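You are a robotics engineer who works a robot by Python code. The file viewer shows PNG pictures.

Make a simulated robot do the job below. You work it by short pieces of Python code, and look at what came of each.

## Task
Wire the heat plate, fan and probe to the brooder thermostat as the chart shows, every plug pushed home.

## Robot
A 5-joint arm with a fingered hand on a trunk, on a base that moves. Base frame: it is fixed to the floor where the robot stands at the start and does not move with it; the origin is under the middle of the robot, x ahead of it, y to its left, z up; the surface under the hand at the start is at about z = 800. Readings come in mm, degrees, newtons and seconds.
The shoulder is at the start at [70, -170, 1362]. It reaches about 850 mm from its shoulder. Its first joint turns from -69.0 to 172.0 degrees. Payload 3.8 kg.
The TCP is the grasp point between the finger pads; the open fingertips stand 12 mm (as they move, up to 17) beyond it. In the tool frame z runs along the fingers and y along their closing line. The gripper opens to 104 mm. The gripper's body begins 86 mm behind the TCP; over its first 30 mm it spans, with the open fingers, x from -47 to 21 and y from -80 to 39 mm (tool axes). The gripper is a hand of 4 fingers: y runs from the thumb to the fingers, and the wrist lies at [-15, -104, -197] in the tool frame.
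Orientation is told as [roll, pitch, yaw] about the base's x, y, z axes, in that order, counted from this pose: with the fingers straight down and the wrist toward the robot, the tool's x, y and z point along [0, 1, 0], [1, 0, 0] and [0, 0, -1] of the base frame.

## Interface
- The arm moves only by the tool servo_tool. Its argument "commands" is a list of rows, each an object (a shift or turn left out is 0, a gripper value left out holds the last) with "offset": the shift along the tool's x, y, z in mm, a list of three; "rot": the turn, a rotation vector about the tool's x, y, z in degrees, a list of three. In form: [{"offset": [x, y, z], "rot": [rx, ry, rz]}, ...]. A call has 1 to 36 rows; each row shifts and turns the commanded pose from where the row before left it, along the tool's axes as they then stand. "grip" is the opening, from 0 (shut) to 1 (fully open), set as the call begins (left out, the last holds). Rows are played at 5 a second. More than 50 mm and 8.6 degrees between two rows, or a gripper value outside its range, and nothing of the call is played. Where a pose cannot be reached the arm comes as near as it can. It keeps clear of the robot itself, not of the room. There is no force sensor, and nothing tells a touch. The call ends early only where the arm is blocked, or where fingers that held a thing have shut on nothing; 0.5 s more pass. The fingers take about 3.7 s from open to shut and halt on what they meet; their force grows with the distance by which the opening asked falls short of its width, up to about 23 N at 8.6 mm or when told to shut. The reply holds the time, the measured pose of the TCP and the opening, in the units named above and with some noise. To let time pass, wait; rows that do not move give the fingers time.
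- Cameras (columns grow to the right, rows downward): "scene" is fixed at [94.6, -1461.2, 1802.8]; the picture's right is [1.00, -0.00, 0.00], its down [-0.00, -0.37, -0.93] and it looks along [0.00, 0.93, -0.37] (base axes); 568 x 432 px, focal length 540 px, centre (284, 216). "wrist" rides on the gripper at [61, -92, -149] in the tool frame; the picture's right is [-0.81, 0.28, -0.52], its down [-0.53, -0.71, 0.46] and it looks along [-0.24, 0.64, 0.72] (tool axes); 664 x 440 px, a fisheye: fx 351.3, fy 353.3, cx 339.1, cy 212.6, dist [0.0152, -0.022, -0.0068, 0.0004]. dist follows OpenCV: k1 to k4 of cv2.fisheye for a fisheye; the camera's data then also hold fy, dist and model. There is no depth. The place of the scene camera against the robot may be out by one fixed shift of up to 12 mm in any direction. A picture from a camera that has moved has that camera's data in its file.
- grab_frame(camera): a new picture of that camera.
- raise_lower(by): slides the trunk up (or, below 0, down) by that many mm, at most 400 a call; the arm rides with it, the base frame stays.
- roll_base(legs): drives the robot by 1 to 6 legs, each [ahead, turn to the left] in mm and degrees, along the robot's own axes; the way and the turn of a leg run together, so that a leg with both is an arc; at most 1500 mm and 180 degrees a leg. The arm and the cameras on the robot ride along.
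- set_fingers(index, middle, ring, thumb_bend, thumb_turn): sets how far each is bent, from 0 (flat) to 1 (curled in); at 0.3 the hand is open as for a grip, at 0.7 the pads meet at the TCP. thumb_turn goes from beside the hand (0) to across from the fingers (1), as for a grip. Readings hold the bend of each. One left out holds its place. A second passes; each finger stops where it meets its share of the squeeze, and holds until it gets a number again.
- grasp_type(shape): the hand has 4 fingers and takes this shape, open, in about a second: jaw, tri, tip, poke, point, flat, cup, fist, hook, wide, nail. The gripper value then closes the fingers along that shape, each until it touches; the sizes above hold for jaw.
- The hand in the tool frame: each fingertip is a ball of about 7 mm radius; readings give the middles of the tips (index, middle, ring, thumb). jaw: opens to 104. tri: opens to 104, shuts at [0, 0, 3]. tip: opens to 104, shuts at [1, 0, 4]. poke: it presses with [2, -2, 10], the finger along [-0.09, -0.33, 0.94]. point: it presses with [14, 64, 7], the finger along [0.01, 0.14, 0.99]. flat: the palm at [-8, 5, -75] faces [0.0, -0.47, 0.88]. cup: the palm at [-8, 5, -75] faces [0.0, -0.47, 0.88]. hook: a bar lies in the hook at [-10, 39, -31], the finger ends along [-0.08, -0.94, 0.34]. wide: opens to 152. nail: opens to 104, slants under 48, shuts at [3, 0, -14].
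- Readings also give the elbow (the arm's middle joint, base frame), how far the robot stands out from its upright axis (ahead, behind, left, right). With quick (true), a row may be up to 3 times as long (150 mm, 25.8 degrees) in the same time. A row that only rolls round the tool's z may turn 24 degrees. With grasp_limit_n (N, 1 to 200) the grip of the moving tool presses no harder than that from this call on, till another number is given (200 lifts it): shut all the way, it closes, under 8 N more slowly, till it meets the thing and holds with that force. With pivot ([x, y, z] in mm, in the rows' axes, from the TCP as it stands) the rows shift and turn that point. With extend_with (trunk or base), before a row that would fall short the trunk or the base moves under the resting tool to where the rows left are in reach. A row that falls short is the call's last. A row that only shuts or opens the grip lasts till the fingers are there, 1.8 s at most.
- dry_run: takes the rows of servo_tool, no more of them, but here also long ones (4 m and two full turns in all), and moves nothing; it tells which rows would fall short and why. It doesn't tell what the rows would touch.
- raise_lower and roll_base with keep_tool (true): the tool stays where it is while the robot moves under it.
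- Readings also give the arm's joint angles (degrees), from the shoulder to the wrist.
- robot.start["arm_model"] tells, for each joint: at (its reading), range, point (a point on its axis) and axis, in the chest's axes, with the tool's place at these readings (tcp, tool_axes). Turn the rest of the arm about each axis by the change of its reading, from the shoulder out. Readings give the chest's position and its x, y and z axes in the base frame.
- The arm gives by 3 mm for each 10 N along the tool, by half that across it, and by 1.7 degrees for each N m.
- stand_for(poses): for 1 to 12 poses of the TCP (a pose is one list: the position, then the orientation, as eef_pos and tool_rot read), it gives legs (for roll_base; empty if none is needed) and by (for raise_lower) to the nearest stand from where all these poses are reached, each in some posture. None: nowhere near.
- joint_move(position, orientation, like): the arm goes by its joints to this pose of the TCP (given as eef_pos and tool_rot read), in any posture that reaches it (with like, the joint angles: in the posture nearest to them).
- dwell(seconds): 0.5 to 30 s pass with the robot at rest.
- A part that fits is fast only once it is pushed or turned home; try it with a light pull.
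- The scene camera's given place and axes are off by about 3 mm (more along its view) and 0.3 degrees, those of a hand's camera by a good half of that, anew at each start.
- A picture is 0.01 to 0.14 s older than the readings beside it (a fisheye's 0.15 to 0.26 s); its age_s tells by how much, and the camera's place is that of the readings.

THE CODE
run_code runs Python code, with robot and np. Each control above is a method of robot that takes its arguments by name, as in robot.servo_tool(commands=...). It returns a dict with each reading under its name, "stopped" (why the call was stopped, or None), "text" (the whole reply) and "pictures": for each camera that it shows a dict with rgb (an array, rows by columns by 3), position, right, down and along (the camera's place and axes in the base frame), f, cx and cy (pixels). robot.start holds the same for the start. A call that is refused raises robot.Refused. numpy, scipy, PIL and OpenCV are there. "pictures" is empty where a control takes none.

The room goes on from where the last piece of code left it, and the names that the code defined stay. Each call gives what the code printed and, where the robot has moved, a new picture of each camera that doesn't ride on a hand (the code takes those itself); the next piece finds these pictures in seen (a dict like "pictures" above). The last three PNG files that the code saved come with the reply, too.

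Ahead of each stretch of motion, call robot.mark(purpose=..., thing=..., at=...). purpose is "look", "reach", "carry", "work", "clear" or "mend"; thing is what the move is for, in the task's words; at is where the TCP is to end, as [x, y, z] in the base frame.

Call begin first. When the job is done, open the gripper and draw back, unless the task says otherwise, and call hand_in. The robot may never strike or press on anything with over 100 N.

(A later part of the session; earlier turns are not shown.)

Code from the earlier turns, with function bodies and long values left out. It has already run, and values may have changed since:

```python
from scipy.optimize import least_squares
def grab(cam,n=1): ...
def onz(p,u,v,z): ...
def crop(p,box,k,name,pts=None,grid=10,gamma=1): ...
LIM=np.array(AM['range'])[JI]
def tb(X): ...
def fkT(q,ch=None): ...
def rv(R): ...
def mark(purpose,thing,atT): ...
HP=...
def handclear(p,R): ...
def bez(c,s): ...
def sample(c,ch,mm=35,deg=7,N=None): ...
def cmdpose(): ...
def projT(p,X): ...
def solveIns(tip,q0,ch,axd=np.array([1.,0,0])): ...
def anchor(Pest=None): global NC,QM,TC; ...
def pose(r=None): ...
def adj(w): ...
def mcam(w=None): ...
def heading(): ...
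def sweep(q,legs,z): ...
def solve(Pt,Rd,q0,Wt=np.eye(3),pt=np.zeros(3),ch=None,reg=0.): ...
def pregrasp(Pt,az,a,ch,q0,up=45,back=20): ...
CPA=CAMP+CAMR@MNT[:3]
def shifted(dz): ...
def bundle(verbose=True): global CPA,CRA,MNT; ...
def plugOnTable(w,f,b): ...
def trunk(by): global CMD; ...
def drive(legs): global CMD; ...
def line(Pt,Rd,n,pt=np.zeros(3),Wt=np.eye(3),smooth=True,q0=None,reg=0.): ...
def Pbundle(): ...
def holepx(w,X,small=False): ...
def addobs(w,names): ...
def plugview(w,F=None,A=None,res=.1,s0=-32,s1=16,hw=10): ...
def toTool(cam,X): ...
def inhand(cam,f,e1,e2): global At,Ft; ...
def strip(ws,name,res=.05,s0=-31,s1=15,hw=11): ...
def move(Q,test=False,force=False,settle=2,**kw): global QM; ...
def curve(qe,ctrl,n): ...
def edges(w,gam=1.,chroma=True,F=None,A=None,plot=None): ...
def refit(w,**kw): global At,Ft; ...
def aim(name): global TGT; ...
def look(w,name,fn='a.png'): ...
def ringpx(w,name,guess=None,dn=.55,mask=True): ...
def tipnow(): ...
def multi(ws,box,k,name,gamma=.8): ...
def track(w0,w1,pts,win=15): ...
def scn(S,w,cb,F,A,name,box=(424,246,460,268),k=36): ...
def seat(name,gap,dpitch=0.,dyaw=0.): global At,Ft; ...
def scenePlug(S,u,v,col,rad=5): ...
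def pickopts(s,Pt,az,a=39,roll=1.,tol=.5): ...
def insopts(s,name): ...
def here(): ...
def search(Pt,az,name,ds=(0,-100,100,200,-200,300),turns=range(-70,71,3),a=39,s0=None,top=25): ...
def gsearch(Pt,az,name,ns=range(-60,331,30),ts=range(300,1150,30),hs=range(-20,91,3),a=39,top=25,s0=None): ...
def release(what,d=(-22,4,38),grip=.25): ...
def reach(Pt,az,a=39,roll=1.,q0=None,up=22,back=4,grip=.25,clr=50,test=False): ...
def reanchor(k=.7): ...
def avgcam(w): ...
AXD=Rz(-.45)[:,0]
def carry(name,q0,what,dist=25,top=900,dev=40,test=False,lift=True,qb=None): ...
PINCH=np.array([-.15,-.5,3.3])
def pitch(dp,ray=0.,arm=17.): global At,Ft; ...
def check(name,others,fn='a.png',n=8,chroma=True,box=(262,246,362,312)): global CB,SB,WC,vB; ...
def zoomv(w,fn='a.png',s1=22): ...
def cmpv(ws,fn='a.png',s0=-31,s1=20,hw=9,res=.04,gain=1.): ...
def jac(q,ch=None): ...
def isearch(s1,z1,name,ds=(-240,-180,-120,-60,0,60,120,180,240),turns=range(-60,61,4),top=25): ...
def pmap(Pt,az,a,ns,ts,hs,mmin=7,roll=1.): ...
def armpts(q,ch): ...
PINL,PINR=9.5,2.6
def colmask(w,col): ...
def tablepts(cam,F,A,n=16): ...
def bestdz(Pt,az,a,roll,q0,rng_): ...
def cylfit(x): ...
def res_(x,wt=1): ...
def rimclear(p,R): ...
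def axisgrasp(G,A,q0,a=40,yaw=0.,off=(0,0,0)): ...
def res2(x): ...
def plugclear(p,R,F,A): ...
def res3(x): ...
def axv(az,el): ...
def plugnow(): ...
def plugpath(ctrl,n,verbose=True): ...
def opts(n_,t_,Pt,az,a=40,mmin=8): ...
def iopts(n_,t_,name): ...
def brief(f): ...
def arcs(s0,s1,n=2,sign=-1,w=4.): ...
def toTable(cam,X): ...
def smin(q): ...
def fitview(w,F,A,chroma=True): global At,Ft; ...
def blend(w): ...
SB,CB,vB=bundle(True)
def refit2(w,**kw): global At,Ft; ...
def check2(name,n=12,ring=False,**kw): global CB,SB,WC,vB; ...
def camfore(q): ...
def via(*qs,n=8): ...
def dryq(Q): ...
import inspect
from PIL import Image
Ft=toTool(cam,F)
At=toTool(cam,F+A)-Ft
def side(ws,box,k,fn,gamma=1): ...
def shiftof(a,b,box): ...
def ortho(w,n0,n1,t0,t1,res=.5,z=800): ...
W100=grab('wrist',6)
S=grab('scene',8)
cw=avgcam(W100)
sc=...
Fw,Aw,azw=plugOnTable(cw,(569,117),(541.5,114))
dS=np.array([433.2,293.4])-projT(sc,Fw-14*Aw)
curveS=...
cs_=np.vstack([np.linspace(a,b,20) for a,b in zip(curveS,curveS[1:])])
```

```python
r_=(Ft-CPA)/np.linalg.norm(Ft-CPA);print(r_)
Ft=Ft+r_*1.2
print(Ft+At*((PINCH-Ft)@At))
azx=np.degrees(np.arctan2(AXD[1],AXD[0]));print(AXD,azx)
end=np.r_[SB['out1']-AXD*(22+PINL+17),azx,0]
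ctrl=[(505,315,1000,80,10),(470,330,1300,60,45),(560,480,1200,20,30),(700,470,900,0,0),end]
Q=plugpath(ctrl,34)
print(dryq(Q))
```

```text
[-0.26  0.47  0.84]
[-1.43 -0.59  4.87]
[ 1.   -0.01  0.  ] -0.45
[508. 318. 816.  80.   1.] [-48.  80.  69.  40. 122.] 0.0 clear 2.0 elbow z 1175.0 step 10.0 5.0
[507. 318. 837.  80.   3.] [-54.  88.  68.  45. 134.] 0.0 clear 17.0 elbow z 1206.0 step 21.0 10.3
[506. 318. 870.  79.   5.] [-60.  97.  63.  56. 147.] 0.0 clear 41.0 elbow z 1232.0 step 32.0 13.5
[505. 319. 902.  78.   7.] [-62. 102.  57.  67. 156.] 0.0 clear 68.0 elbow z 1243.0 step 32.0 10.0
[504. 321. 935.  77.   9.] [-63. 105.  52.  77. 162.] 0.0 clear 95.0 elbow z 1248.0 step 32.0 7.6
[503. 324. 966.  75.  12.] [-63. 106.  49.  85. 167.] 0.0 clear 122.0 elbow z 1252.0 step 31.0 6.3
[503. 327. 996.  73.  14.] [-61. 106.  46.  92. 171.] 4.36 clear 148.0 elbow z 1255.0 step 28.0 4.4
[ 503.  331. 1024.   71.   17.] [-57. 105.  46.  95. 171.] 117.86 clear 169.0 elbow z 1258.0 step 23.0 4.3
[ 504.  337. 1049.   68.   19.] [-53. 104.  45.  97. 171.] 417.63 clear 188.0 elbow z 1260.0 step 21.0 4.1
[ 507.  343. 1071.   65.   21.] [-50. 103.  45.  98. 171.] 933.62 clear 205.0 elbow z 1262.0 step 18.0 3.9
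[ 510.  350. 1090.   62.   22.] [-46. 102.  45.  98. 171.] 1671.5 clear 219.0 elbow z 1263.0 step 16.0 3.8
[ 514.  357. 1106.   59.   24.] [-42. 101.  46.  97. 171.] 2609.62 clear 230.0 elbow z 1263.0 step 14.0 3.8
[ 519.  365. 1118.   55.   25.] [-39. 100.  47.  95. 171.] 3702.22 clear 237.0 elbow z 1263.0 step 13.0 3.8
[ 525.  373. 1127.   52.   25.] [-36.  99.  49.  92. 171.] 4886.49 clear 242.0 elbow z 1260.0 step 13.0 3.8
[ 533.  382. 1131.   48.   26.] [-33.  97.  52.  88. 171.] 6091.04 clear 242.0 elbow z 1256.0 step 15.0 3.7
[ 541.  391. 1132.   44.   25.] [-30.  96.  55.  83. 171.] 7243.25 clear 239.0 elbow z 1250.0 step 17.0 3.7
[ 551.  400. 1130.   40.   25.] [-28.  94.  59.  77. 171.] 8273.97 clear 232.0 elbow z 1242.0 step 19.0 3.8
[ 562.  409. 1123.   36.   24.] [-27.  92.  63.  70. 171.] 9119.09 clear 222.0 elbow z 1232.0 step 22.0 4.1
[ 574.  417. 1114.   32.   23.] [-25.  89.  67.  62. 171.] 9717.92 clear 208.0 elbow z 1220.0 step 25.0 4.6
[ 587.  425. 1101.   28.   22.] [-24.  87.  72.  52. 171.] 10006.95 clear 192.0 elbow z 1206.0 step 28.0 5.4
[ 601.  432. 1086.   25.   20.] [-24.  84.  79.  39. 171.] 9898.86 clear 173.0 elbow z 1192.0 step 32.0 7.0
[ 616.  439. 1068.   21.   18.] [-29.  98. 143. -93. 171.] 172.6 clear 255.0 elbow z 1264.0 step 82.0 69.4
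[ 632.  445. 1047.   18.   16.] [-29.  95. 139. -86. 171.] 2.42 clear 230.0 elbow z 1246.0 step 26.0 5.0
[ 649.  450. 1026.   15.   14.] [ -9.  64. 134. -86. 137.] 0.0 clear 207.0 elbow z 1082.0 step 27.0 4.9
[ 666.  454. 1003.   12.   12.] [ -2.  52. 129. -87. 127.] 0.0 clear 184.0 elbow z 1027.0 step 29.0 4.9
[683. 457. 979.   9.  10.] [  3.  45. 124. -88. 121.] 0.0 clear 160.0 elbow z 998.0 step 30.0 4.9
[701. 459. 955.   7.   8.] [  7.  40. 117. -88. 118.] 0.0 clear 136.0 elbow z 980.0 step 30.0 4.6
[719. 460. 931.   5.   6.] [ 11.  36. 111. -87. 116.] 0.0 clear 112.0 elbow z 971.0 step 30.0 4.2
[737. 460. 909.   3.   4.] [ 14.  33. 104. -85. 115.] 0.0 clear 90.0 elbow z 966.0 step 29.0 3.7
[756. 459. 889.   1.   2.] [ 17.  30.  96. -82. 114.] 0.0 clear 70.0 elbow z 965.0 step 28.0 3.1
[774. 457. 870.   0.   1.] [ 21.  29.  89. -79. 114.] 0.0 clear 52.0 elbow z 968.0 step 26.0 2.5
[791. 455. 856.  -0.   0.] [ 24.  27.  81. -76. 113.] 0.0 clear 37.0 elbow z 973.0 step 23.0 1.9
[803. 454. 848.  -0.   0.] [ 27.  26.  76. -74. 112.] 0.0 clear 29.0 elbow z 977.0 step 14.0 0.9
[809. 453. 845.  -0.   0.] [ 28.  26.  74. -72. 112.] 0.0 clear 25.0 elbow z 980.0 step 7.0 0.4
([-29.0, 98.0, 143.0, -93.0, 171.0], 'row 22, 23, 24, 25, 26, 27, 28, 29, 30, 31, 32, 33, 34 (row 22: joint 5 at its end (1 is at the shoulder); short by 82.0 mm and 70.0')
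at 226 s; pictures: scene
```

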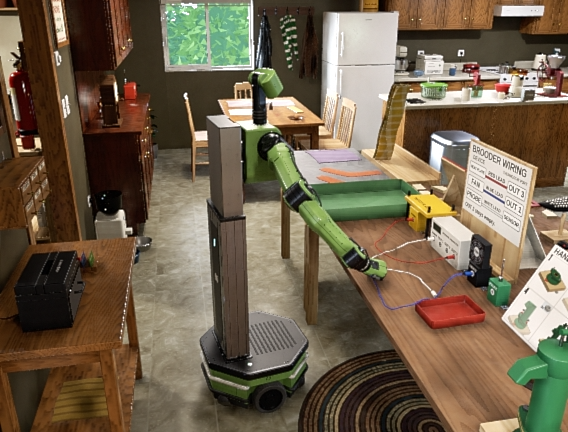

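```python
def plugof(q,ch=None):
    p,R=fkT(q,ch or TC);a=R@At;return np.r_[p+R@(Ft-17*At),np.degrees(np.arctan2(a[1],a[0])),np.degrees(np.arcsin(a[2]))]
def arcplan(qa,qb,ctrl,nc=4,wp=1/25.,elr=(-3,45),wq=.06):
    ss=np.linspace(0,1,21);D=bez([plugof(qa)[:3],*[np.array(x,float) for x in ctrl],plugof(qb)[:3]],ss)
    def f(v):
        c=[qa,*v.reshape(nc,5),qb];Q=bez(c,ss);PS=[fkT(q,TC) for q in Q];o=[]
        for i in range(len(ss)-1): o+=[(PS[i+1][1]-PS[i][1]).ravel()*6,(Q[i+1]-Q[i])*wq]
        for d,(p,R) in zip(D,PS):
            el=np.degrees(np.arcsin((R@At)[2]));o+=[(p+R@(Ft-17*At)-d)*wp,[max(0,elr[0]-el)/3,max(0,el-elr[1])/5]]
        o.append(np.maximum(0,8-np.minimum(Q-LIM[:,0],LIM[:,1]-Q)[1:-1]).ravel())
        return np.concatenate(o)
    v0=np.array([qa+(qb-qa)*(i+1)/(nc+1) for i in range(nc)]).ravel()
    s=least_squares(f,v0,max_nfev=40);return [qa,*s.x.reshape(nc,5),qb]
def showpath(Q):
    pr=pose()
    for q in Q:
        p,R=fkT(q,TC);print(plugof(q).round(0),np.round(q),'clear',handclear(p,R).min().round(0),'elbow',armpts(q,TC)[2].round(0),'step',np.linalg.norm(p-pr[0]).round(0),np.linalg.norm(rv(R@pr[1].T)).round(1),smin(q));pr=(p,R)
P,R=pose()
Q1=line(P+R@PINCH+[0,2,28],R,4,pt=PINCH,reg=.6,smooth=True)
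qb,ro,cs=solveIns(SB['out1']-AXD*22,np.array([28,26,74,-72,112.]),TC,AXD);print(qb,ro,cs)
c=arcplan(Q1[-1],qb,[(505,320,1050),(470,330,1330),(560,480,1200),(700,470,900)])
Q2=list(sample(c,TC,mm=34,deg=5.0))
showpath(Q1+Q2);print(len(Q2))
print(dryq(Q1),dryq((Q1+Q2)[:36]))
```

```text
end q [-45.96  79.39  66.03  47.91 119.07] pos err [ 0.   -0.   -0.01] rot err [3.69 1.07 4.7 ]
[ 27.65  26.11  74.15 -72.32 111.88] 19.023889712530202 5.7937071372006396e-24
[508. 319. 812.  81.   2.] [-45.  77.  68.  41. 117.] clear -0.0 elbow [ 214.  296. 1159.] step 6.0 1.3 1.79
[508. 320. 820.  82.   3.] [-46.  78.  67.  44. 118.] clear 7.0 elbow [ 218.  295. 1164.] step 8.0 1.8 1.86
[508. 320. 828.  83.   4.] [-46.  79.  67.  46. 118.] clear 14.0 elbow [ 222.  294. 1168.] step 8.0 1.8 1.93
[508. 321. 834.  84.   4.] [-46.  79.  66.  48. 119.] clear 19.0 elbow [ 225.  294. 1171.] step 6.0 1.2 1.98
[507. 317. 844.  86.   5.] [-46.  81.  64.  51. 120.] clear 28.0 elbow [ 230.  294. 1176.] step 10.0 1.6 2.06
[507. 313. 864.  88.   8.] [-46.  82.  61.  57. 122.] clear 46.0 elbow [ 238.  293. 1184.] step 21.0 3.3 2.21
[507. 312. 895.  91.  11.] [-45.  85.  58.  66. 125.] clear 74.0 elbow [ 249.  293. 1193.] step 31.0 4.9 2.43
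[507. 314. 927.  94.  15.] [-44.  87.  55.  73. 128.] clear 102.0 elbow [ 257.  294. 1201.] step 31.0 4.9 2.64
[508. 319. 958.  96.  19.] [-42.  88.  53.  80. 132.] clear 130.0 elbow [ 264.  294. 1207.] step 32.0 4.9 2.82
[508. 325. 990.  99.  23.] [-40.  89.  52.  86. 135.] clear 159.0 elbow [ 269.  295. 1213.] step 32.0 4.9 2.92
[ 509.  331. 1023.  102.   27.] [-37.  90.  51.  92. 138.] clear 189.0 elbow [ 274.  296. 1218.] step 33.0 4.9 2.8
[ 509.  339. 1056.  106.   31.] [-33.  91.  50.  96. 142.] clear 220.0 elbow [ 278.  296. 1224.] step 34.0 4.7 2.65
[ 511.  346. 1089.  109.   34.] [-29.  92.  51. 100. 147.] clear 251.0 elbow [ 281.  297. 1231.] step 34.0 4.2 2.51
[ 515.  355. 1121.  111.   36.] [-25.  93.  52. 102. 152.] clear 281.0 elbow [ 284.  298. 1240.] step 34.0 3.3 2.4
[ 527.  369. 1149.  111.   38.] [-21.  94.  54. 101. 157.] clear 307.0 elbow [ 287.  299. 1250.] step 33.0 2.1 2.39
[ 552.  389. 1152.  106.   39.] [-19.  94.  59.  94. 162.] clear 308.0 elbow [ 286.  299. 1250.] step 32.0 4.0 2.57
[ 575.  406. 1136.  101.   40.] [-19.  93.  64.  85. 163.] clear 290.0 elbow [ 283.  297. 1241.] step 32.0 4.9 2.8
[ 594.  419. 1116.   96.   41.] [-19.  90.  68.  76. 163.] clear 266.0 elbow [ 278.  296. 1228.] step 30.0 4.9 2.99
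[ 610.  430. 1095.   91.   41.] [-19.  88.  72.  68. 162.] clear 243.0 elbow [ 273.  296. 1212.] step 28.0 4.9 2.83
[ 624.  439. 1074.   87.   42.] [-19.  85.  75.  61. 161.] clear 223.0 elbow [ 267.  296. 1196.] step 26.0 4.9 2.62
[ 636.  446. 1055.   82.   42.] [-19.  81.  78.  53. 159.] clear 205.0 elbow [ 261.  297. 1179.] step 24.0 4.9 2.4
[ 648.  452. 1037.   78.   43.] [-19.  78.  81.  46. 158.] clear 190.0 elbow [ 255.  300. 1161.] step 22.0 4.9 2.19
[ 659.  457. 1021.   73.   43.] [-19.  75.  83.  39. 156.] clear 176.0 elbow [ 249.  303. 1144.] step 20.0 4.9 2.0
[ 669.  461. 1006.   68.   43.] [-18.  72.  85.  32. 154.] clear 161.0 elbow [ 243.  308. 1126.] step 18.0 4.9 1.81
[679. 463. 992.  64.  43.] [-17.  69.  88.  25. 152.] clear 147.0 elbow [ 238.  314. 1108.] step 17.0 4.9 1.65
[689. 464. 978.  59.  43.] [-16.  65.  89.  19. 149.] clear 134.0 elbow [ 234.  321. 1091.] step 16.0 4.9 1.51
[698. 465. 966.  53.  42.] [-15.  62.  91.  12. 147.] clear 121.0 elbow [ 231.  329. 1074.] step 15.0 5.0 1.41
[707. 464. 954.  48.  41.] [-14.  59.  92.   5. 145.] clear 110.0 elbow [ 229.  339. 1057.] step 15.0 4.9 1.35
[715. 462. 942.  43.  40.] [-12.  55.  94.  -1. 142.] clear 99.0 elbow [ 229.  350. 1041.] step 14.0 4.9 1.34
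[723. 460. 931.  38.  39.] [-11.  52.  94.  -8. 140.] clear 88.0 elbow [ 230.  361. 1025.] step 14.0 4.9 1.36
[731. 458. 919.  32.  37.] [ -8.  49.  95. -14. 137.] clear 77.0 elbow [ 234.  374. 1010.] step 14.0 4.9 1.4
[739. 456. 908.  28.  35.] [ -6.  46.  95. -21. 135.] clear 67.0 elbow [239. 388. 997.] step 14.0 4.9 1.44
[747. 454. 897.  23.  32.] [ -4.  43.  95. -27. 132.] clear 57.0 elbow [247. 402. 985.] step 14.0 4.9 1.47
[755. 452. 886.  18.  29.] [ -1.  40.  94. -34. 129.] clear 47.0 elbow [258. 417. 974.] step 13.0 4.9 1.51
[762. 452. 875.  14.  26.] [  3.  37.  93. -40. 127.] clear 39.0 elbow [271. 432. 966.] step 13.0 4.9 1.55
[770. 451. 866.  11.  22.] [  6.  34.  91. -46. 124.] clear 31.0 elbow [286. 447. 961.] step 12.0 4.9 1.61
[778. 452. 857.   8.  18.] [ 10.  32.  89. -52. 121.] clear 26.0 elbow [303. 461. 958.] step 11.0 4.9 1.68
[786. 453. 851.   5.  14.] [ 14.  30.  86. -57. 119.] clear 22.0 elbow [323. 474. 958.] step 10.0 5.0 1.76
[794. 453. 846.   3.   9.] [ 18.  28.  83. -63. 116.] clear 20.0 elbow [343. 486. 962.] step 9.0 4.9 1.85
[802. 454. 844.   1.   5.] [ 23.  27.  79. -68. 114.] clear 21.0 elbow [365. 497. 969.] step 8.0 4.9 1.88
[806. 453. 844.   0.   2.] [ 26.  26.  76. -71. 113.] clear 24.0 elbow [379. 503. 976.] step 5.0 3.3 1.86
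[809. 453. 845.  -0.   0.] [ 28.  26.  74. -72. 112.] clear 25.0 elbow [387. 506. 980.] step 2.0 1.7 1.82
38
('ok', array([ 0.89,  0.26, -0.6 ])) ('ok', array([ 1.33, -0.54, -0.03]))
at 226 s; pictures: scene
```

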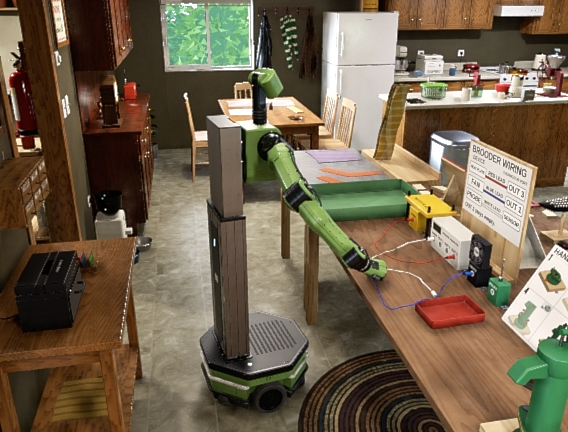

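```python
def arcplan2(qa,qb,ctrl,nc=4,wp=1/15.,wa=1/14.,elr=(-3,45),wq=.06):
    ss=np.linspace(0,1,21);D=bez([plugof(qa),*[np.array(x,float) for x in ctrl],plugof(qb)],ss)
    def f(v):
        c=[qa,*v.reshape(nc,5),qb];Q=bez(c,ss);PS=[fkT(q,TC) for q in Q];o=[]
        for i in range(len(ss)-1): o+=[(PS[i+1][1]-PS[i][1]).ravel()*6,(Q[i+1]-Q[i])*wq]
        for d,(p,R) in zip(D,PS):
            a=R@At;el=np.degrees(np.arcsin(a[2]));o+=[(p+R@(Ft-17*At)-d[:3])*wp,np.degrees(a-axv(d[3],d[4]))*wa,[max(0,elr[0]-el)/3,max(0,el-elr[1])/5]]
        o.append(np.maximum(0,10-np.minimum(Q-LIM[:,0],LIM[:,1]-Q)[1:-1]).ravel())
        return np.concatenate(o)
    v0=np.array([qa+(qb-qa)*(i+1)/(nc+1) for i in range(nc)]).ravel()
    s=least_squares(f,v0,max_nfev=40);return [qa,*s.x.reshape(nc,5),qb]
c=arcplan2(Q1[-1],qb,[(505,320,1050,85,15),(490,330,1300,70,35),(590,480,1200,20,25),(710,470,910,0,0)])
Q2=list(sample(c,TC,mm=36,deg=5.6))
showpath(Q1+Q2);print(len(Q2))
print(dryq(Q1),dryq((Q1+Q2)[:36]))
```

```text
[508. 319. 812.  81.   2.] [-45.  77.  68.  41. 117.] clear -0.0 elbow [ 214.  296. 1159.] step 6.0 1.3 1.79
[508. 320. 820.  82.   3.] [-46.  78.  67.  44. 118.] clear 7.0 elbow [ 218.  295. 1164.] step 8.0 1.8 1.86
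[508. 320. 828.  83.   4.] [-46.  79.  67.  46. 118.] clear 14.0 elbow [ 222.  294. 1168.] step 8.0 1.8 1.93
[508. 321. 834.  84.   4.] [-46.  79.  66.  48. 119.] clear 19.0 elbow [ 225.  294. 1171.] step 6.0 1.2 1.98
[507. 318. 842.  85.   5.] [-47.  81.  65.  50. 121.] clear 25.0 elbow [ 230.  293. 1176.] step 8.0 1.8 2.05
[506. 315. 857.  85.   7.] [-47.  83.  63.  54. 125.] clear 38.0 elbow [ 239.  293. 1186.] step 16.0 3.6 2.18
[506. 313. 882.  86.  11.] [-48.  86.  60.  61. 131.] clear 57.0 elbow [ 253.  293. 1199.] step 24.0 5.5 2.4
[506. 314. 908.  86.  14.] [-49.  89.  57.  67. 136.] clear 79.0 elbow [ 265.  294. 1210.] step 26.0 5.5 2.6
[508. 316. 937.  86.  17.] [-49.  92.  55.  74. 142.] clear 104.0 elbow [ 277.  296. 1220.] step 29.0 5.5 2.79
[510. 321. 970.  87.  21.] [-48.  94.  53.  81. 147.] clear 132.0 elbow [ 287.  299. 1229.] step 33.0 5.4 2.92
[ 513.  327. 1005.   88.   25.] [-46.  96.  51.  87. 152.] clear 163.0 elbow [ 295.  301. 1239.] step 35.0 4.9 2.84
[ 516.  334. 1040.   90.   28.] [-43.  97.  50.  93. 155.] clear 195.0 elbow [ 301.  303. 1248.] step 35.0 4.1 2.68
[ 520.  341. 1074.   93.   30.] [-40.  99.  49.  97. 158.] clear 228.0 elbow [ 305.  305. 1257.] step 35.0 3.7 2.53
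[ 526.  349. 1108.   96.   32.] [-36. 100.  50. 100. 160.] clear 262.0 elbow [ 308.  307. 1268.] step 35.0 3.4 2.4
[ 540.  364. 1136.   99.   32.] [-31. 102.  52.  99. 161.] clear 292.0 elbow [ 310.  309. 1281.] step 35.0 3.3 2.37
[ 566.  385. 1141.   99.   31.] [-27. 102.  58.  91. 162.] clear 298.0 elbow [ 307.  308. 1284.] step 34.0 4.4 2.52
[ 590.  403. 1125.   96.   31.] [-25. 100.  63.  81. 163.] clear 276.0 elbow [ 300.  305. 1276.] step 33.0 5.4 2.7
[ 610.  416. 1105.   91.   32.] [-24.  97.  68.  72. 162.] clear 251.0 elbow [ 294.  302. 1262.] step 30.0 5.5 2.73
[ 626.  427. 1086.   87.   33.] [-24.  94.  72.  63. 162.] clear 229.0 elbow [ 287.  299. 1246.] step 27.0 5.5 2.64
[ 641.  436. 1068.   82.   34.] [-23.  91.  76.  54. 162.] clear 210.0 elbow [ 279.  297. 1229.] step 24.0 5.5 2.51
[ 654.  443. 1052.   78.   35.] [-22.  88.  80.  46. 161.] clear 193.0 elbow [ 272.  296. 1211.] step 22.0 5.5 2.33
[ 665.  449. 1036.   73.   36.] [-22.  84.  83.  38. 160.] clear 179.0 elbow [ 264.  296. 1192.] step 20.0 5.5 2.12
[ 676.  454. 1023.   67.   37.] [-21.  80.  86.  31. 159.] clear 167.0 elbow [ 257.  298. 1173.] step 18.0 5.5 1.91
[ 685.  457. 1010.   62.   38.] [-20.  77.  89.  23. 158.] clear 158.0 elbow [ 250.  301. 1153.] step 16.0 5.5 1.71
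[694. 459. 998.  56.  39.] [-19.  73.  92.  16. 157.] clear 150.0 elbow [ 244.  306. 1133.] step 15.0 5.5 1.55
[702. 459. 987.  50.  40.] [-18.  69.  94.   8. 156.] clear 142.0 elbow [ 239.  312. 1113.] step 14.0 5.5 1.42
[709. 459. 976.  44.  40.] [-16.  65.  96.   1. 154.] clear 131.0 elbow [ 235.  321. 1092.] step 13.0 5.5 1.35
[715. 458. 965.  38.  40.] [-15.  62.  98.  -6. 152.] clear 119.0 elbow [ 232.  331. 1072.] step 12.0 5.5 1.34
[721. 457. 954.  31.  39.] [-13.  58.  99. -13. 151.] clear 108.0 elbow [ 231.  342. 1052.] step 12.0 5.5 1.38
[727. 455. 943.  25.  38.] [-11.  54. 100. -21. 148.] clear 97.0 elbow [ 232.  356. 1033.] step 13.0 5.5 1.43
[732. 453. 931.  19.  36.] [ -8.  50. 101. -28. 146.] clear 85.0 elbow [ 235.  371. 1014.] step 13.0 5.5 1.45
[738. 452. 918.  14.  33.] [ -6.  46. 101. -35. 143.] clear 73.0 elbow [242. 389. 996.] step 14.0 5.5 1.46
[744. 452. 904.   9.  30.] [ -2.  42. 100. -42. 140.] clear 61.0 elbow [252. 408. 981.] step 15.0 5.5 1.49
[751. 454. 890.   5.  26.] [  1.  38.  99. -49. 136.] clear 50.0 elbow [266. 427. 968.] step 16.0 5.5 1.54
[759. 456. 876.   2.  21.] [  6.  34.  96. -55. 132.] clear 39.0 elbow [284. 447. 959.] step 16.0 5.5 1.61
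[770. 459. 864.   0.  16.] [ 10.  31.  92. -61. 128.] clear 30.0 elbow [306. 466. 956.] step 16.0 5.5 1.71
[782. 460. 854.  -1.  11.] [ 16.  29.  88. -66. 123.] clear 25.0 elbow [331. 483. 957.] step 16.0 5.5 1.81
[795. 459. 847.  -1.   5.] [ 22.  27.  81. -69. 117.] clear 23.0 elbow [359. 496. 965.] step 15.0 5.5 1.88
[804. 456. 845.  -1.   2.] [ 26.  26.  77. -71. 114.] clear 24.0 elbow [377. 503. 974.] step 10.0 3.6 1.86
[809. 453. 845.  -0.   0.] [ 28.  26.  74. -72. 112.] clear 25.0 elbow [387. 506. 980.] step 5.0 1.8 1.82
36
('ok', array([ 0.89,  0.26, -0.6 ])) ('ok', array([ 0.38,  0.19, -0.46]))
at 226 s; pictures: scene
```

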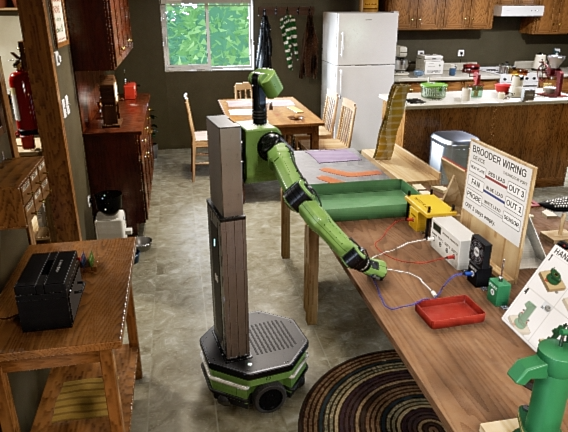

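```python
mark('carry','blue lead plug to OUT 1',fkT(qb,TC)[0])
move(Q1,settle=0)
W101=grab('wrist',6)
edges(W101)
cmpv([W100,W101])
print(dryq(Q2))
```

```text
offset model [ 0.13 -0.08 -0.16  0.    0.    0.  ] rest [ 0.18  0.09 -0.33 -0.27  0.18  0.07]
t 227.2 stop None tcpT [509.24 315.69 838.24] (read [1.18 1.27 0.06] ) w 11.6 q [-46.1  79.8  65.9  48.  119.3] chestT [ 103.17  784.38 1234.4 ] trunk 251.0 hT 8.86
  tilt [0.01 0.02] tips [1.3, 12.4, 3.5] [0.5, -12.4, 3.1] []
  minus want: cam [ 0.88 -1.76 -0.13] eef [ 2.06 -0.49 -0.07] fk [ 0.86 -1.11  1.33] rot [-0.1   0.12  0.11] dq [-0.14  0.41 -0.12  0.09  0.23]
vc 0.18 r 6.85 rear top-front top -0.52 | s0 -0.56 slope -0.2 angle 18.6 model 19.9 apex -0.70 rms 0.07
('ok', array([ 0.89, -0.39, -0.07]))
at 227 s; pictures: scene, a.png
```

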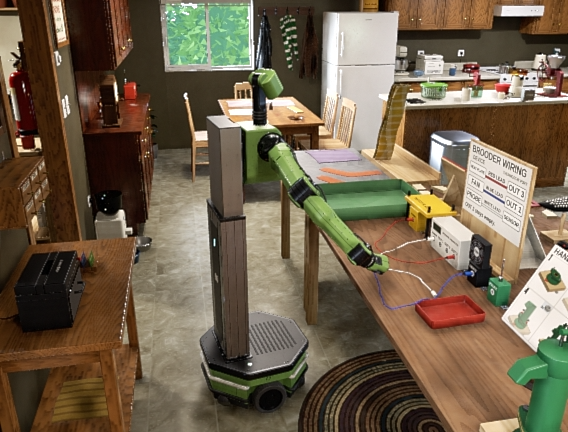

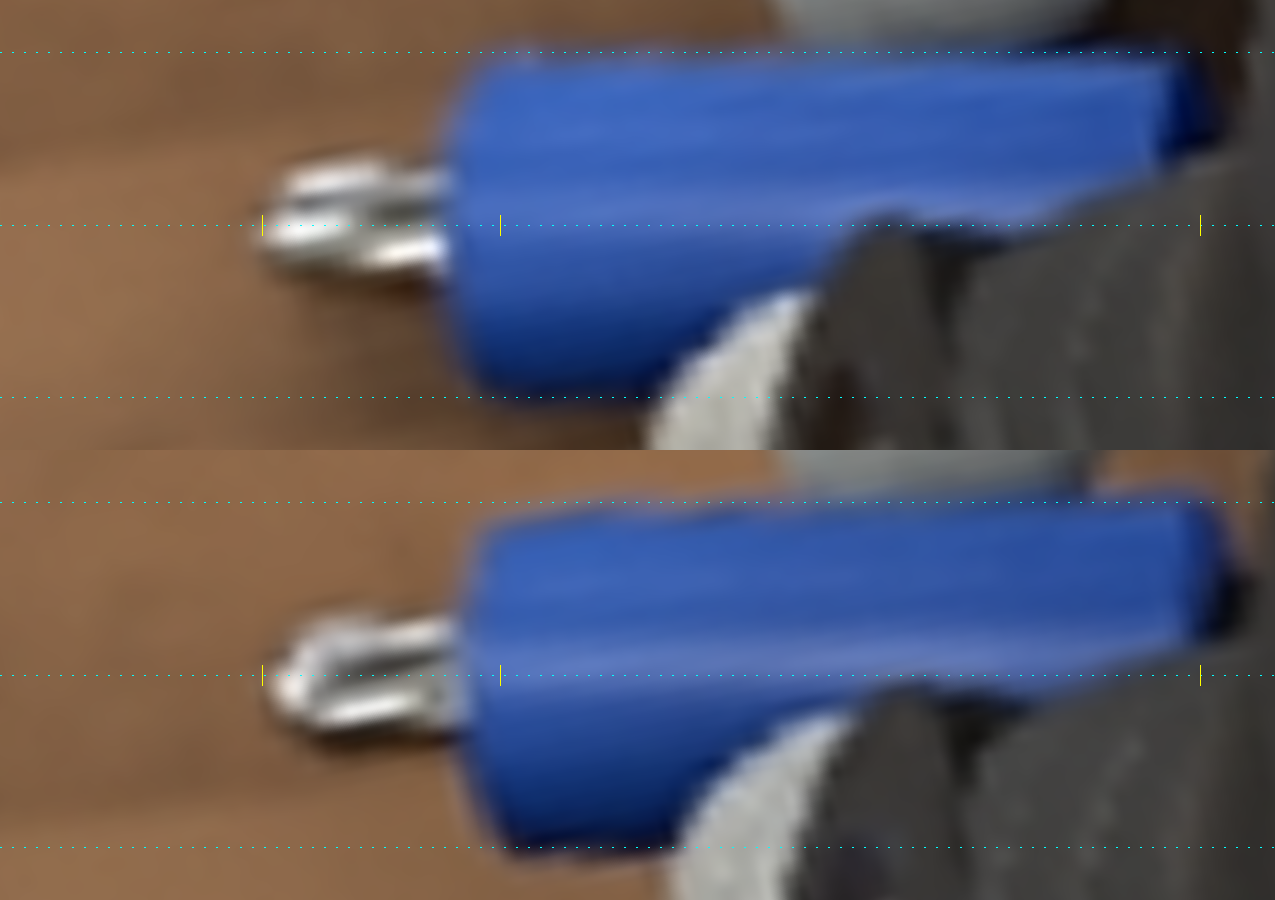

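```python
refit(W101)
qb,ro,cs=solveIns(SB['out1']-AXD*22,qb,TC,AXD);print(qb,ro)
c[-1]=qb
Q2=list(sample(c,TC,mm=36,deg=5.6,N=36))
d=dryq(Q2);print(d)
if d[0]=='ok':
    move(Q2,grip=0,grasp_limit_n=14)
    W102=grab('wrist',6)
    edges(W102)
    cmpv([W101,W102])
    Image.fromarray(W102['rgb']).resize((1328,880),Image.LANCZOS).save('b.png')
    S=grab('scene',8);crop(S,(350,200,520,340),7,'c.png',grid=10,gamma=.8)
```

```text
vc 0.18 r 6.85 rear top-front top -0.52 | s0 -0.56 slope -0.2 angle 18.6 model 19.9 apex -0.70 rms 0.07
[ 27.9   25.98  73.87 -72.65 113.54] 20.068164622940596
('ok', array([ 0.43,  0.52, -0.53]))
  offset model [ 0.13 -0.09 -0.16  0.    0.    0.  ] rest [ 0.18  0.09 -0.32 -0.26  0.17  0.07]
t 229.7 stop None tcpT [ 528.34  340.72 1096.81] (read [-0.7   0.42  0.49] ) w 9.9 q [-36.8 100.1  49.1  99.7 159.3] chestT [ 102.68  784.99 1230.9 ] trunk 251.0 hT 8.87
  tilt [0.01 0.01] tips [1.3, 10.9, 4.3] [0.7, -10.8, 3.6] ["out of reach, approached as far as the arm can: row 10 (row 10: the arm can't take that pose from this posture; short by 12.0 mm and 1.0 degrees)"]
  minus want: cam [-278.2  -110.    247.94] eef [-278.9  -109.58  248.42] fk [-279.13 -109.41  252.66] rot [ 29.93 -19.76  95.73] dq [-64.7   74.12 -24.77 172.35  45.76]
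vc -0.22 r 6.80 rear top-front top 0.27 | s0 0.46 slope 0.2 angle 17.2 model 19.7 apex 0.18 rms 0.07
at 230 s; pictures: scene, a.png, b.png, c.png
```

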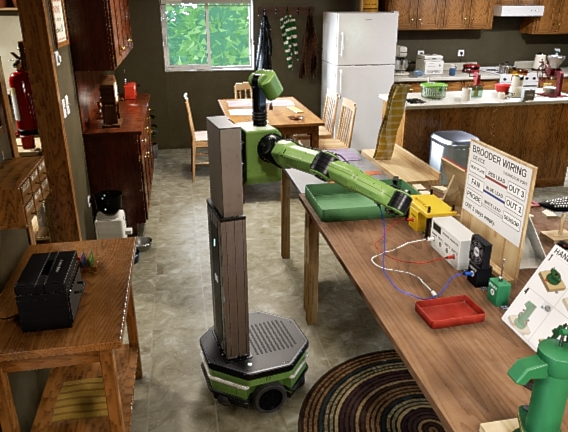

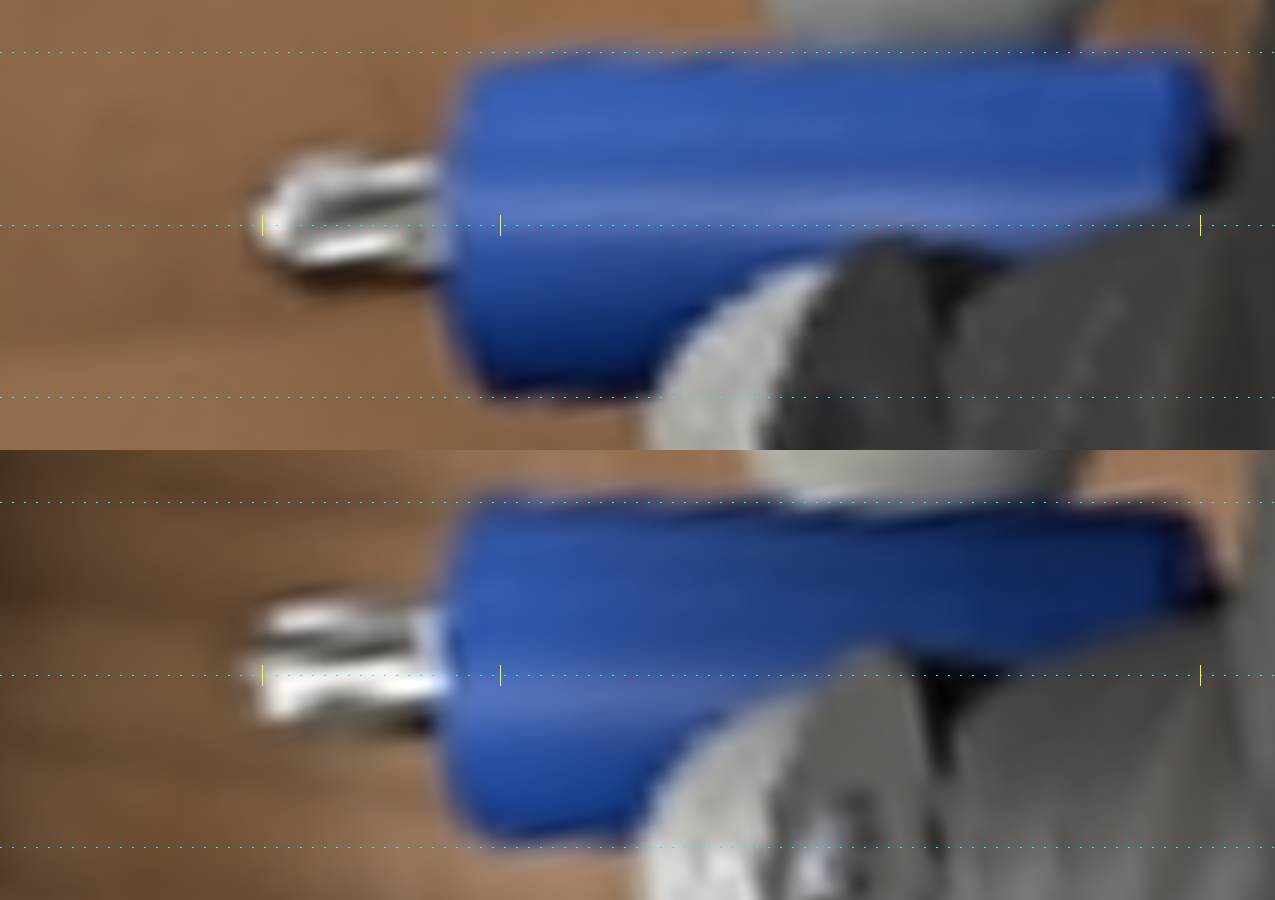

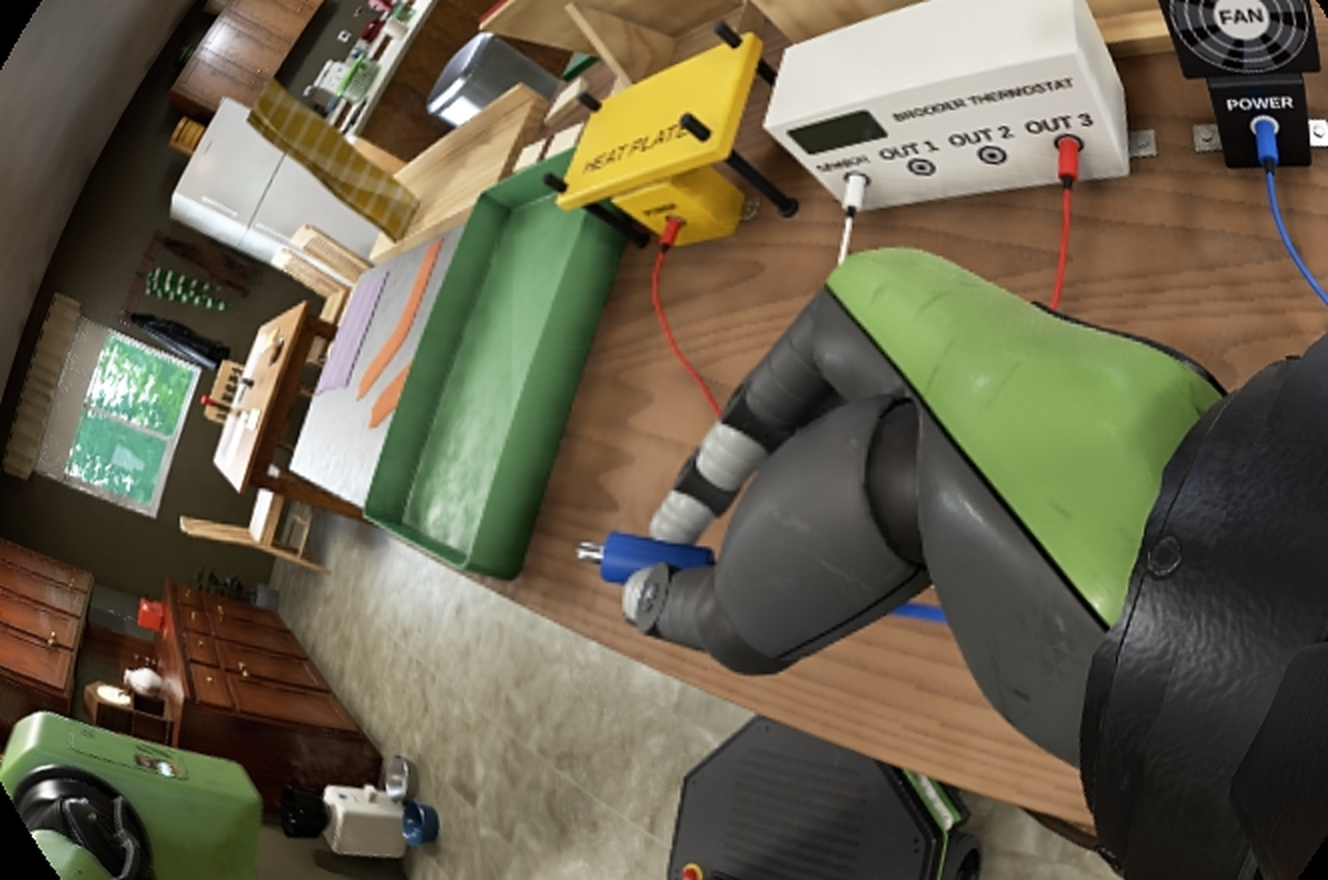

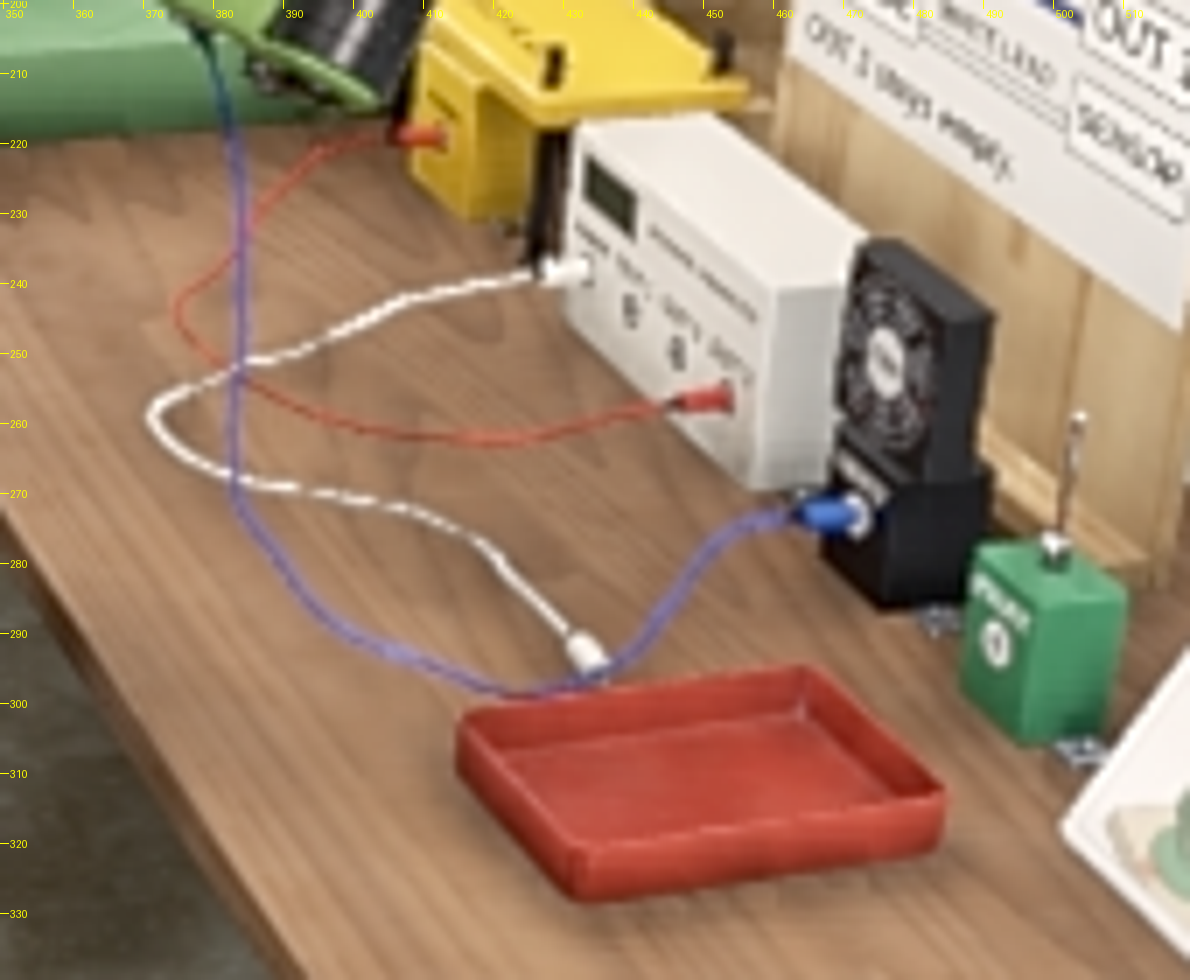

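```python
CMD=cmdpose();anchor();refit(W102)
print(plugnow())
for dz in (0,40,70,100,130):
    ch=shifted(dz)
    for d in (22,-20):
        q,ro,cs=solveIns(SB['out1']-AXD*d,qb,ch,AXD);p,R=fkT(q,ch)
        print(dz,d,q.round(1),round(ro,1),round(cs,3),handclear(p,R).min().round(1),smin(q))
print(HP)
```

```text
vc -0.22 r 6.80 rear top-front top 0.27 | s0 0.46 slope 0.2 angle 17.2 model 19.7 apex 0.18 rms 0.07
[ 525.27  344.64 1094.84   95.84   31.44]
0 22 [ 27.8  26.2  74.8 -73.2 112.6] 19.4 0.0 25.0 1.83
0 -20 [ 37.2  24.3  59.7 -66.9 109.9] 21.8 0.0 -6.3 1.54
40 22 [ 27.1  25.   68.3 -66.2 113.6] 20.8 0.0 24.3 1.8
40 -20 [ 37.4  23.3  51.7 -59.2 110.6] 23.0 0.0 -6.3 1.36
70 22 [ 27.2  24.   62.3 -60.4 114. ] 21.9 0.0 23.8 1.71
70 -20 [ 38.7  22.5  43.6 -52.3 110.7] 24.0 0.0 -6.3 1.12
100 22 [ 28.2  23.1  55.1 -54.1 114.2] 23.0 0.0 23.2 1.54
100 -20 [ 42.1  21.6  31.4 -43.5 110.2] 25.3 0.0 -6.3 0.72
130 22 [ 30.3  22.   45.8 -46.7 114. ] 24.2 0.0 22.7 1.25
130 -20 [ 49.2  20.9  11.6 -29.9 108.9] 26.9 19.166 -1.4 0.12
[[   0.    0.    3.   12.]
 [   0.   35.  -50.   15.]
 [ -35.   28.  -28.   14.]
 [   0.  -40.  -70.   20.]
 [  61.  -92. -149.   25.]
 [ -15. -104. -197.   45.]
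 [ -15.  -30. -110.   40.]]
at 230 s; pictures: scene
```

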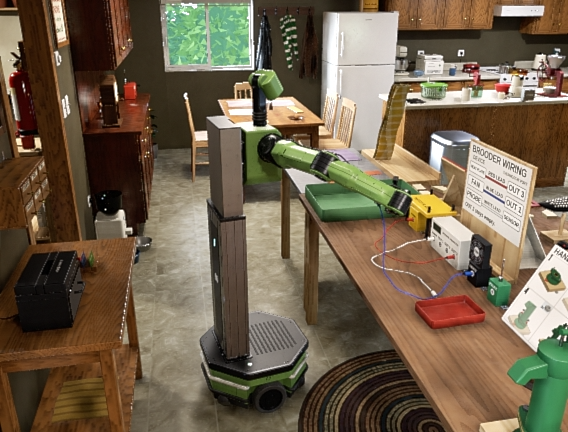

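```python
trunk(70)
S=grab('scene',2);S=grab('scene',8);crop(S,(350,180,520,320),7,'c.png',grid=10,gamma=.8)
W103=grab('wrist',6);edges(W103)
print(plugnow())
```

```text
t 231.6 stop None tcpT [ 528.17  340.35 1165.59] (read [1.67 2.08 0.21] ) w 8.3 q [-36.7 100.   49.1  99.5 159.4] chestT [ 103.64  784.18 1301.1 ] trunk 187.0 hT 8.87
vc 0.35 r 6.82 rear top-front top 0.21 | s0 0.46 slope 0.1 angle 15.3 model 19.7 apex -0.05 rms 0.06
[ 526.29  345.1  1163.48   95.71   31.39]
at 232 s; pictures: scene, c.png
```

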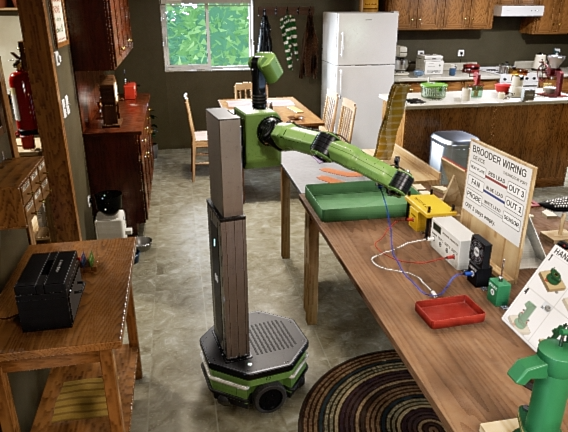

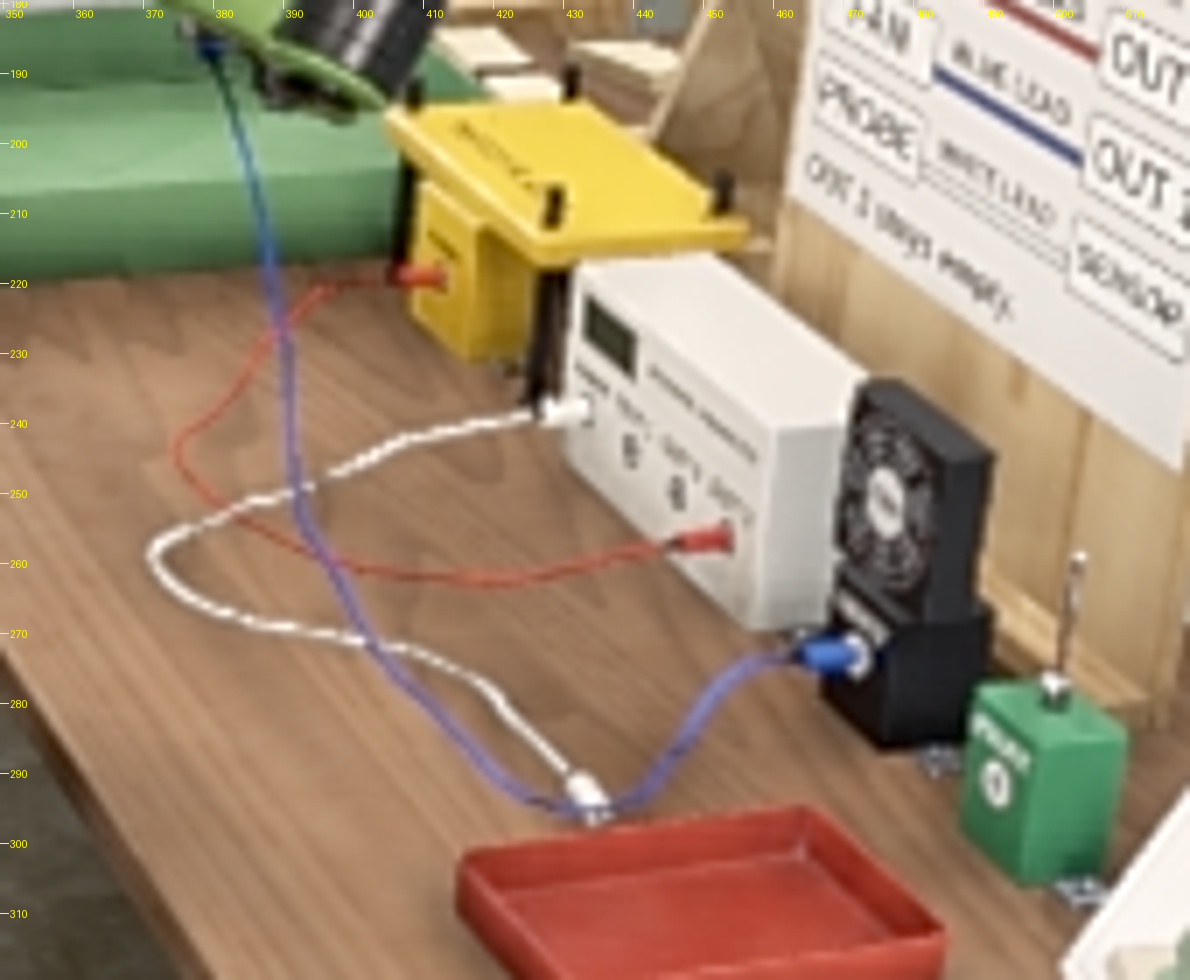

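```python
refit(W103)
qb,ro,cs=solveIns(SB['out1']-AXD*22,qb,TC,AXD);print(qb,ro)
c=arcplan2(np.array(QM),qb,[(540,470,1200,85,30),(590,640,1170,50,30),(660,500,1000,10,20),(740,460,880,0,0)],wa=1/20.)
for mm,deg in [(34,5.0),(30,4.6),(28,4.4),(30,4.2)]:
    Q2=list(sample(c,TC,mm=mm,deg=deg));print(mm,deg,len(Q2),dryq(Q2[:36]))
Q2=list(sample(c,TC,mm=30,deg=4.6))
showpath(Q2)
```

```text
vc 0.35 r 6.82 rear top-front top 0.21 | s0 0.46 slope 0.1 angle 15.3 model 19.7 apex -0.05 rms 0.06
[ 27.16  24.21  62.64 -60.49 113.33] 21.376454378660085
34 5.0 31 ('ok', array([ 0.76, -0.35, -0.08]))
30 4.6 34 ('ok', array([ 0.66, -0.84, -0.58]))
28 4.4 36 ('ok', array([ 0.86,  0.14, -0.58]))
30 4.2 37 ('ok', array([ 0.4 , -0.08, -0.59]))
[ 527.  355. 1163.   96.   33.] [-36. 100.  51.  99. 160.] clear 317.0 elbow [ 307.  306. 1329.] step 10.0 1.5 2.45
[ 530.  374. 1164.   97.   35.] [-34.  99.  56.  97. 161.] clear 317.0 elbow [ 304.  305. 1328.] step 20.0 2.6 2.46
[ 536.  403. 1169.  100.   37.] [-31.  99.  62.  93. 162.] clear 321.0 elbow [ 303.  304. 1330.] step 30.0 2.9 2.49
[ 545.  431. 1173.  103.   37.] [-29.  99.  68.  88. 162.] clear 326.0 elbow [ 302.  305. 1333.] step 30.0 2.0 2.56
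[ 555.  458. 1171.  103.   37.] [-28.  99.  74.  82. 162.] clear 325.0 elbow [ 301.  304. 1335.] step 30.0 1.7 2.67
[ 568.  483. 1161.  101.   36.] [-27.  98.  80.  73. 162.] clear 311.0 elbow [ 298.  303. 1329.] step 30.0 3.2 2.79
[ 579.  502. 1145.   97.   37.] [-26.  96.  84.  65. 162.] clear 294.0 elbow [ 292.  300. 1318.] step 26.0 4.5 2.76
[ 589.  513. 1131.   93.   37.] [-26.  93.  88.  58. 162.] clear 279.0 elbow [ 286.  298. 1304.] step 21.0 4.5 2.66
[ 598.  521. 1118.   89.   38.] [-26.  90.  90.  51. 162.] clear 266.0 elbow [ 279.  297. 1290.] step 18.0 4.6 2.55
[ 606.  527. 1105.   84.   39.] [-26.  88.  93.  45. 162.] clear 255.0 elbow [ 272.  296. 1275.] step 16.0 4.5 2.43
[ 614.  531. 1094.   80.   40.] [-26.  85.  95.  40. 162.] clear 244.0 elbow [ 264.  296. 1260.] step 14.0 4.5 2.27
[ 622.  533. 1083.   75.   41.] [-26.  82.  96.  34. 161.] clear 234.0 elbow [ 257.  297. 1244.] step 13.0 4.6 2.12
[ 629.  533. 1072.   70.   41.] [-25.  79.  98.  29. 161.] clear 224.0 elbow [ 249.  298. 1229.] step 13.0 4.5 1.97
[ 636.  533. 1062.   66.   42.] [-25.  76.  99.  24. 160.] clear 213.0 elbow [ 242.  301. 1213.] step 12.0 4.5 1.83
[ 643.  531. 1052.   61.   42.] [-24.  73. 100.  19. 159.] clear 203.0 elbow [ 235.  305. 1197.] step 12.0 4.5 1.7
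[ 650.  529. 1042.   56.   42.] [-24.  70. 101.  14. 158.] clear 192.0 elbow [ 228.  310. 1180.] step 12.0 4.5 1.59
[ 657.  525. 1032.   51.   42.] [-23.  67. 102.   9. 157.] clear 182.0 elbow [ 222.  316. 1164.] step 12.0 4.5 1.49
[ 664.  521. 1021.   46.   42.] [-22.  63. 103.   4. 156.] clear 172.0 elbow [ 216.  323. 1148.] step 13.0 4.5 1.42
[ 670.  516. 1011.   41.   42.] [-21.  60. 104.  -1. 155.] clear 161.0 elbow [ 212.  332. 1132.] step 13.0 4.5 1.38
[ 677.  510. 1000.   36.   41.] [-20.  57. 104.  -6. 153.] clear 151.0 elbow [ 209.  341. 1116.] step 14.0 4.5 1.37
[683. 504. 988.  31.  40.] [-18.  54. 104. -11. 151.] clear 140.0 elbow [ 207.  352. 1100.] step 14.0 4.5 1.39
[690. 498. 976.  27.  38.] [-16.  50. 104. -16. 148.] clear 128.0 elbow [ 207.  364. 1085.] step 15.0 4.5 1.42
[697. 492. 964.  23.  36.] [-14.  47. 103. -22. 146.] clear 117.0 elbow [ 209.  377. 1070.] step 15.0 4.5 1.43
[704. 486. 950.  19.  34.] [-12.  44. 102. -27. 143.] clear 105.0 elbow [ 214.  392. 1055.] step 16.0 4.5 1.45
[713. 481. 937.  15.  31.] [ -9.  41. 101. -32. 140.] clear 93.0 elbow [ 222.  407. 1042.] step 17.0 4.5 1.47
[722. 476. 923.  12.  28.] [ -6.  38.  99. -37. 136.] clear 81.0 elbow [ 233.  422. 1031.] step 17.0 4.5 1.5
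[732. 473. 909.  10.  24.] [ -2.  35.  96. -42. 132.] clear 70.0 elbow [ 247.  438. 1021.] step 17.0 4.5 1.55
[744. 469. 896.   8.  20.] [  2.  32.  93. -46. 128.] clear 60.0 elbow [ 265.  454. 1015.] step 18.0 4.5 1.61
[757. 467. 884.   7.  16.] [  6.  30.  88. -50. 124.] clear 52.0 elbow [ 287.  469. 1012.] step 18.0 4.5 1.68
[771. 463. 873.   5.  12.] [ 11.  28.  83. -54. 120.] clear 45.0 elbow [ 311.  483. 1013.] step 18.0 4.5 1.78
[786. 460. 864.   4.   7.] [ 17.  27.  77. -57. 116.] clear 38.0 elbow [ 337.  496. 1018.] step 18.0 4.5 1.88
[799. 456. 854.   2.   3.] [ 22.  25.  70. -59. 114.] clear 32.0 elbow [ 363.  507. 1027.] step 17.0 4.5 1.92
[806. 454. 848.   0.   1.] [ 26.  25.  65. -60. 113.] clear 27.0 elbow [ 379.  513. 1035.] step 10.0 3.0 1.79
[809. 453. 845.  -0.   0.] [ 27.  24.  63. -60. 113.] clear 24.0 elbow [ 386.  516. 1039.] step 4.0 1.5 1.72
at 232 s; pictures: scene
```

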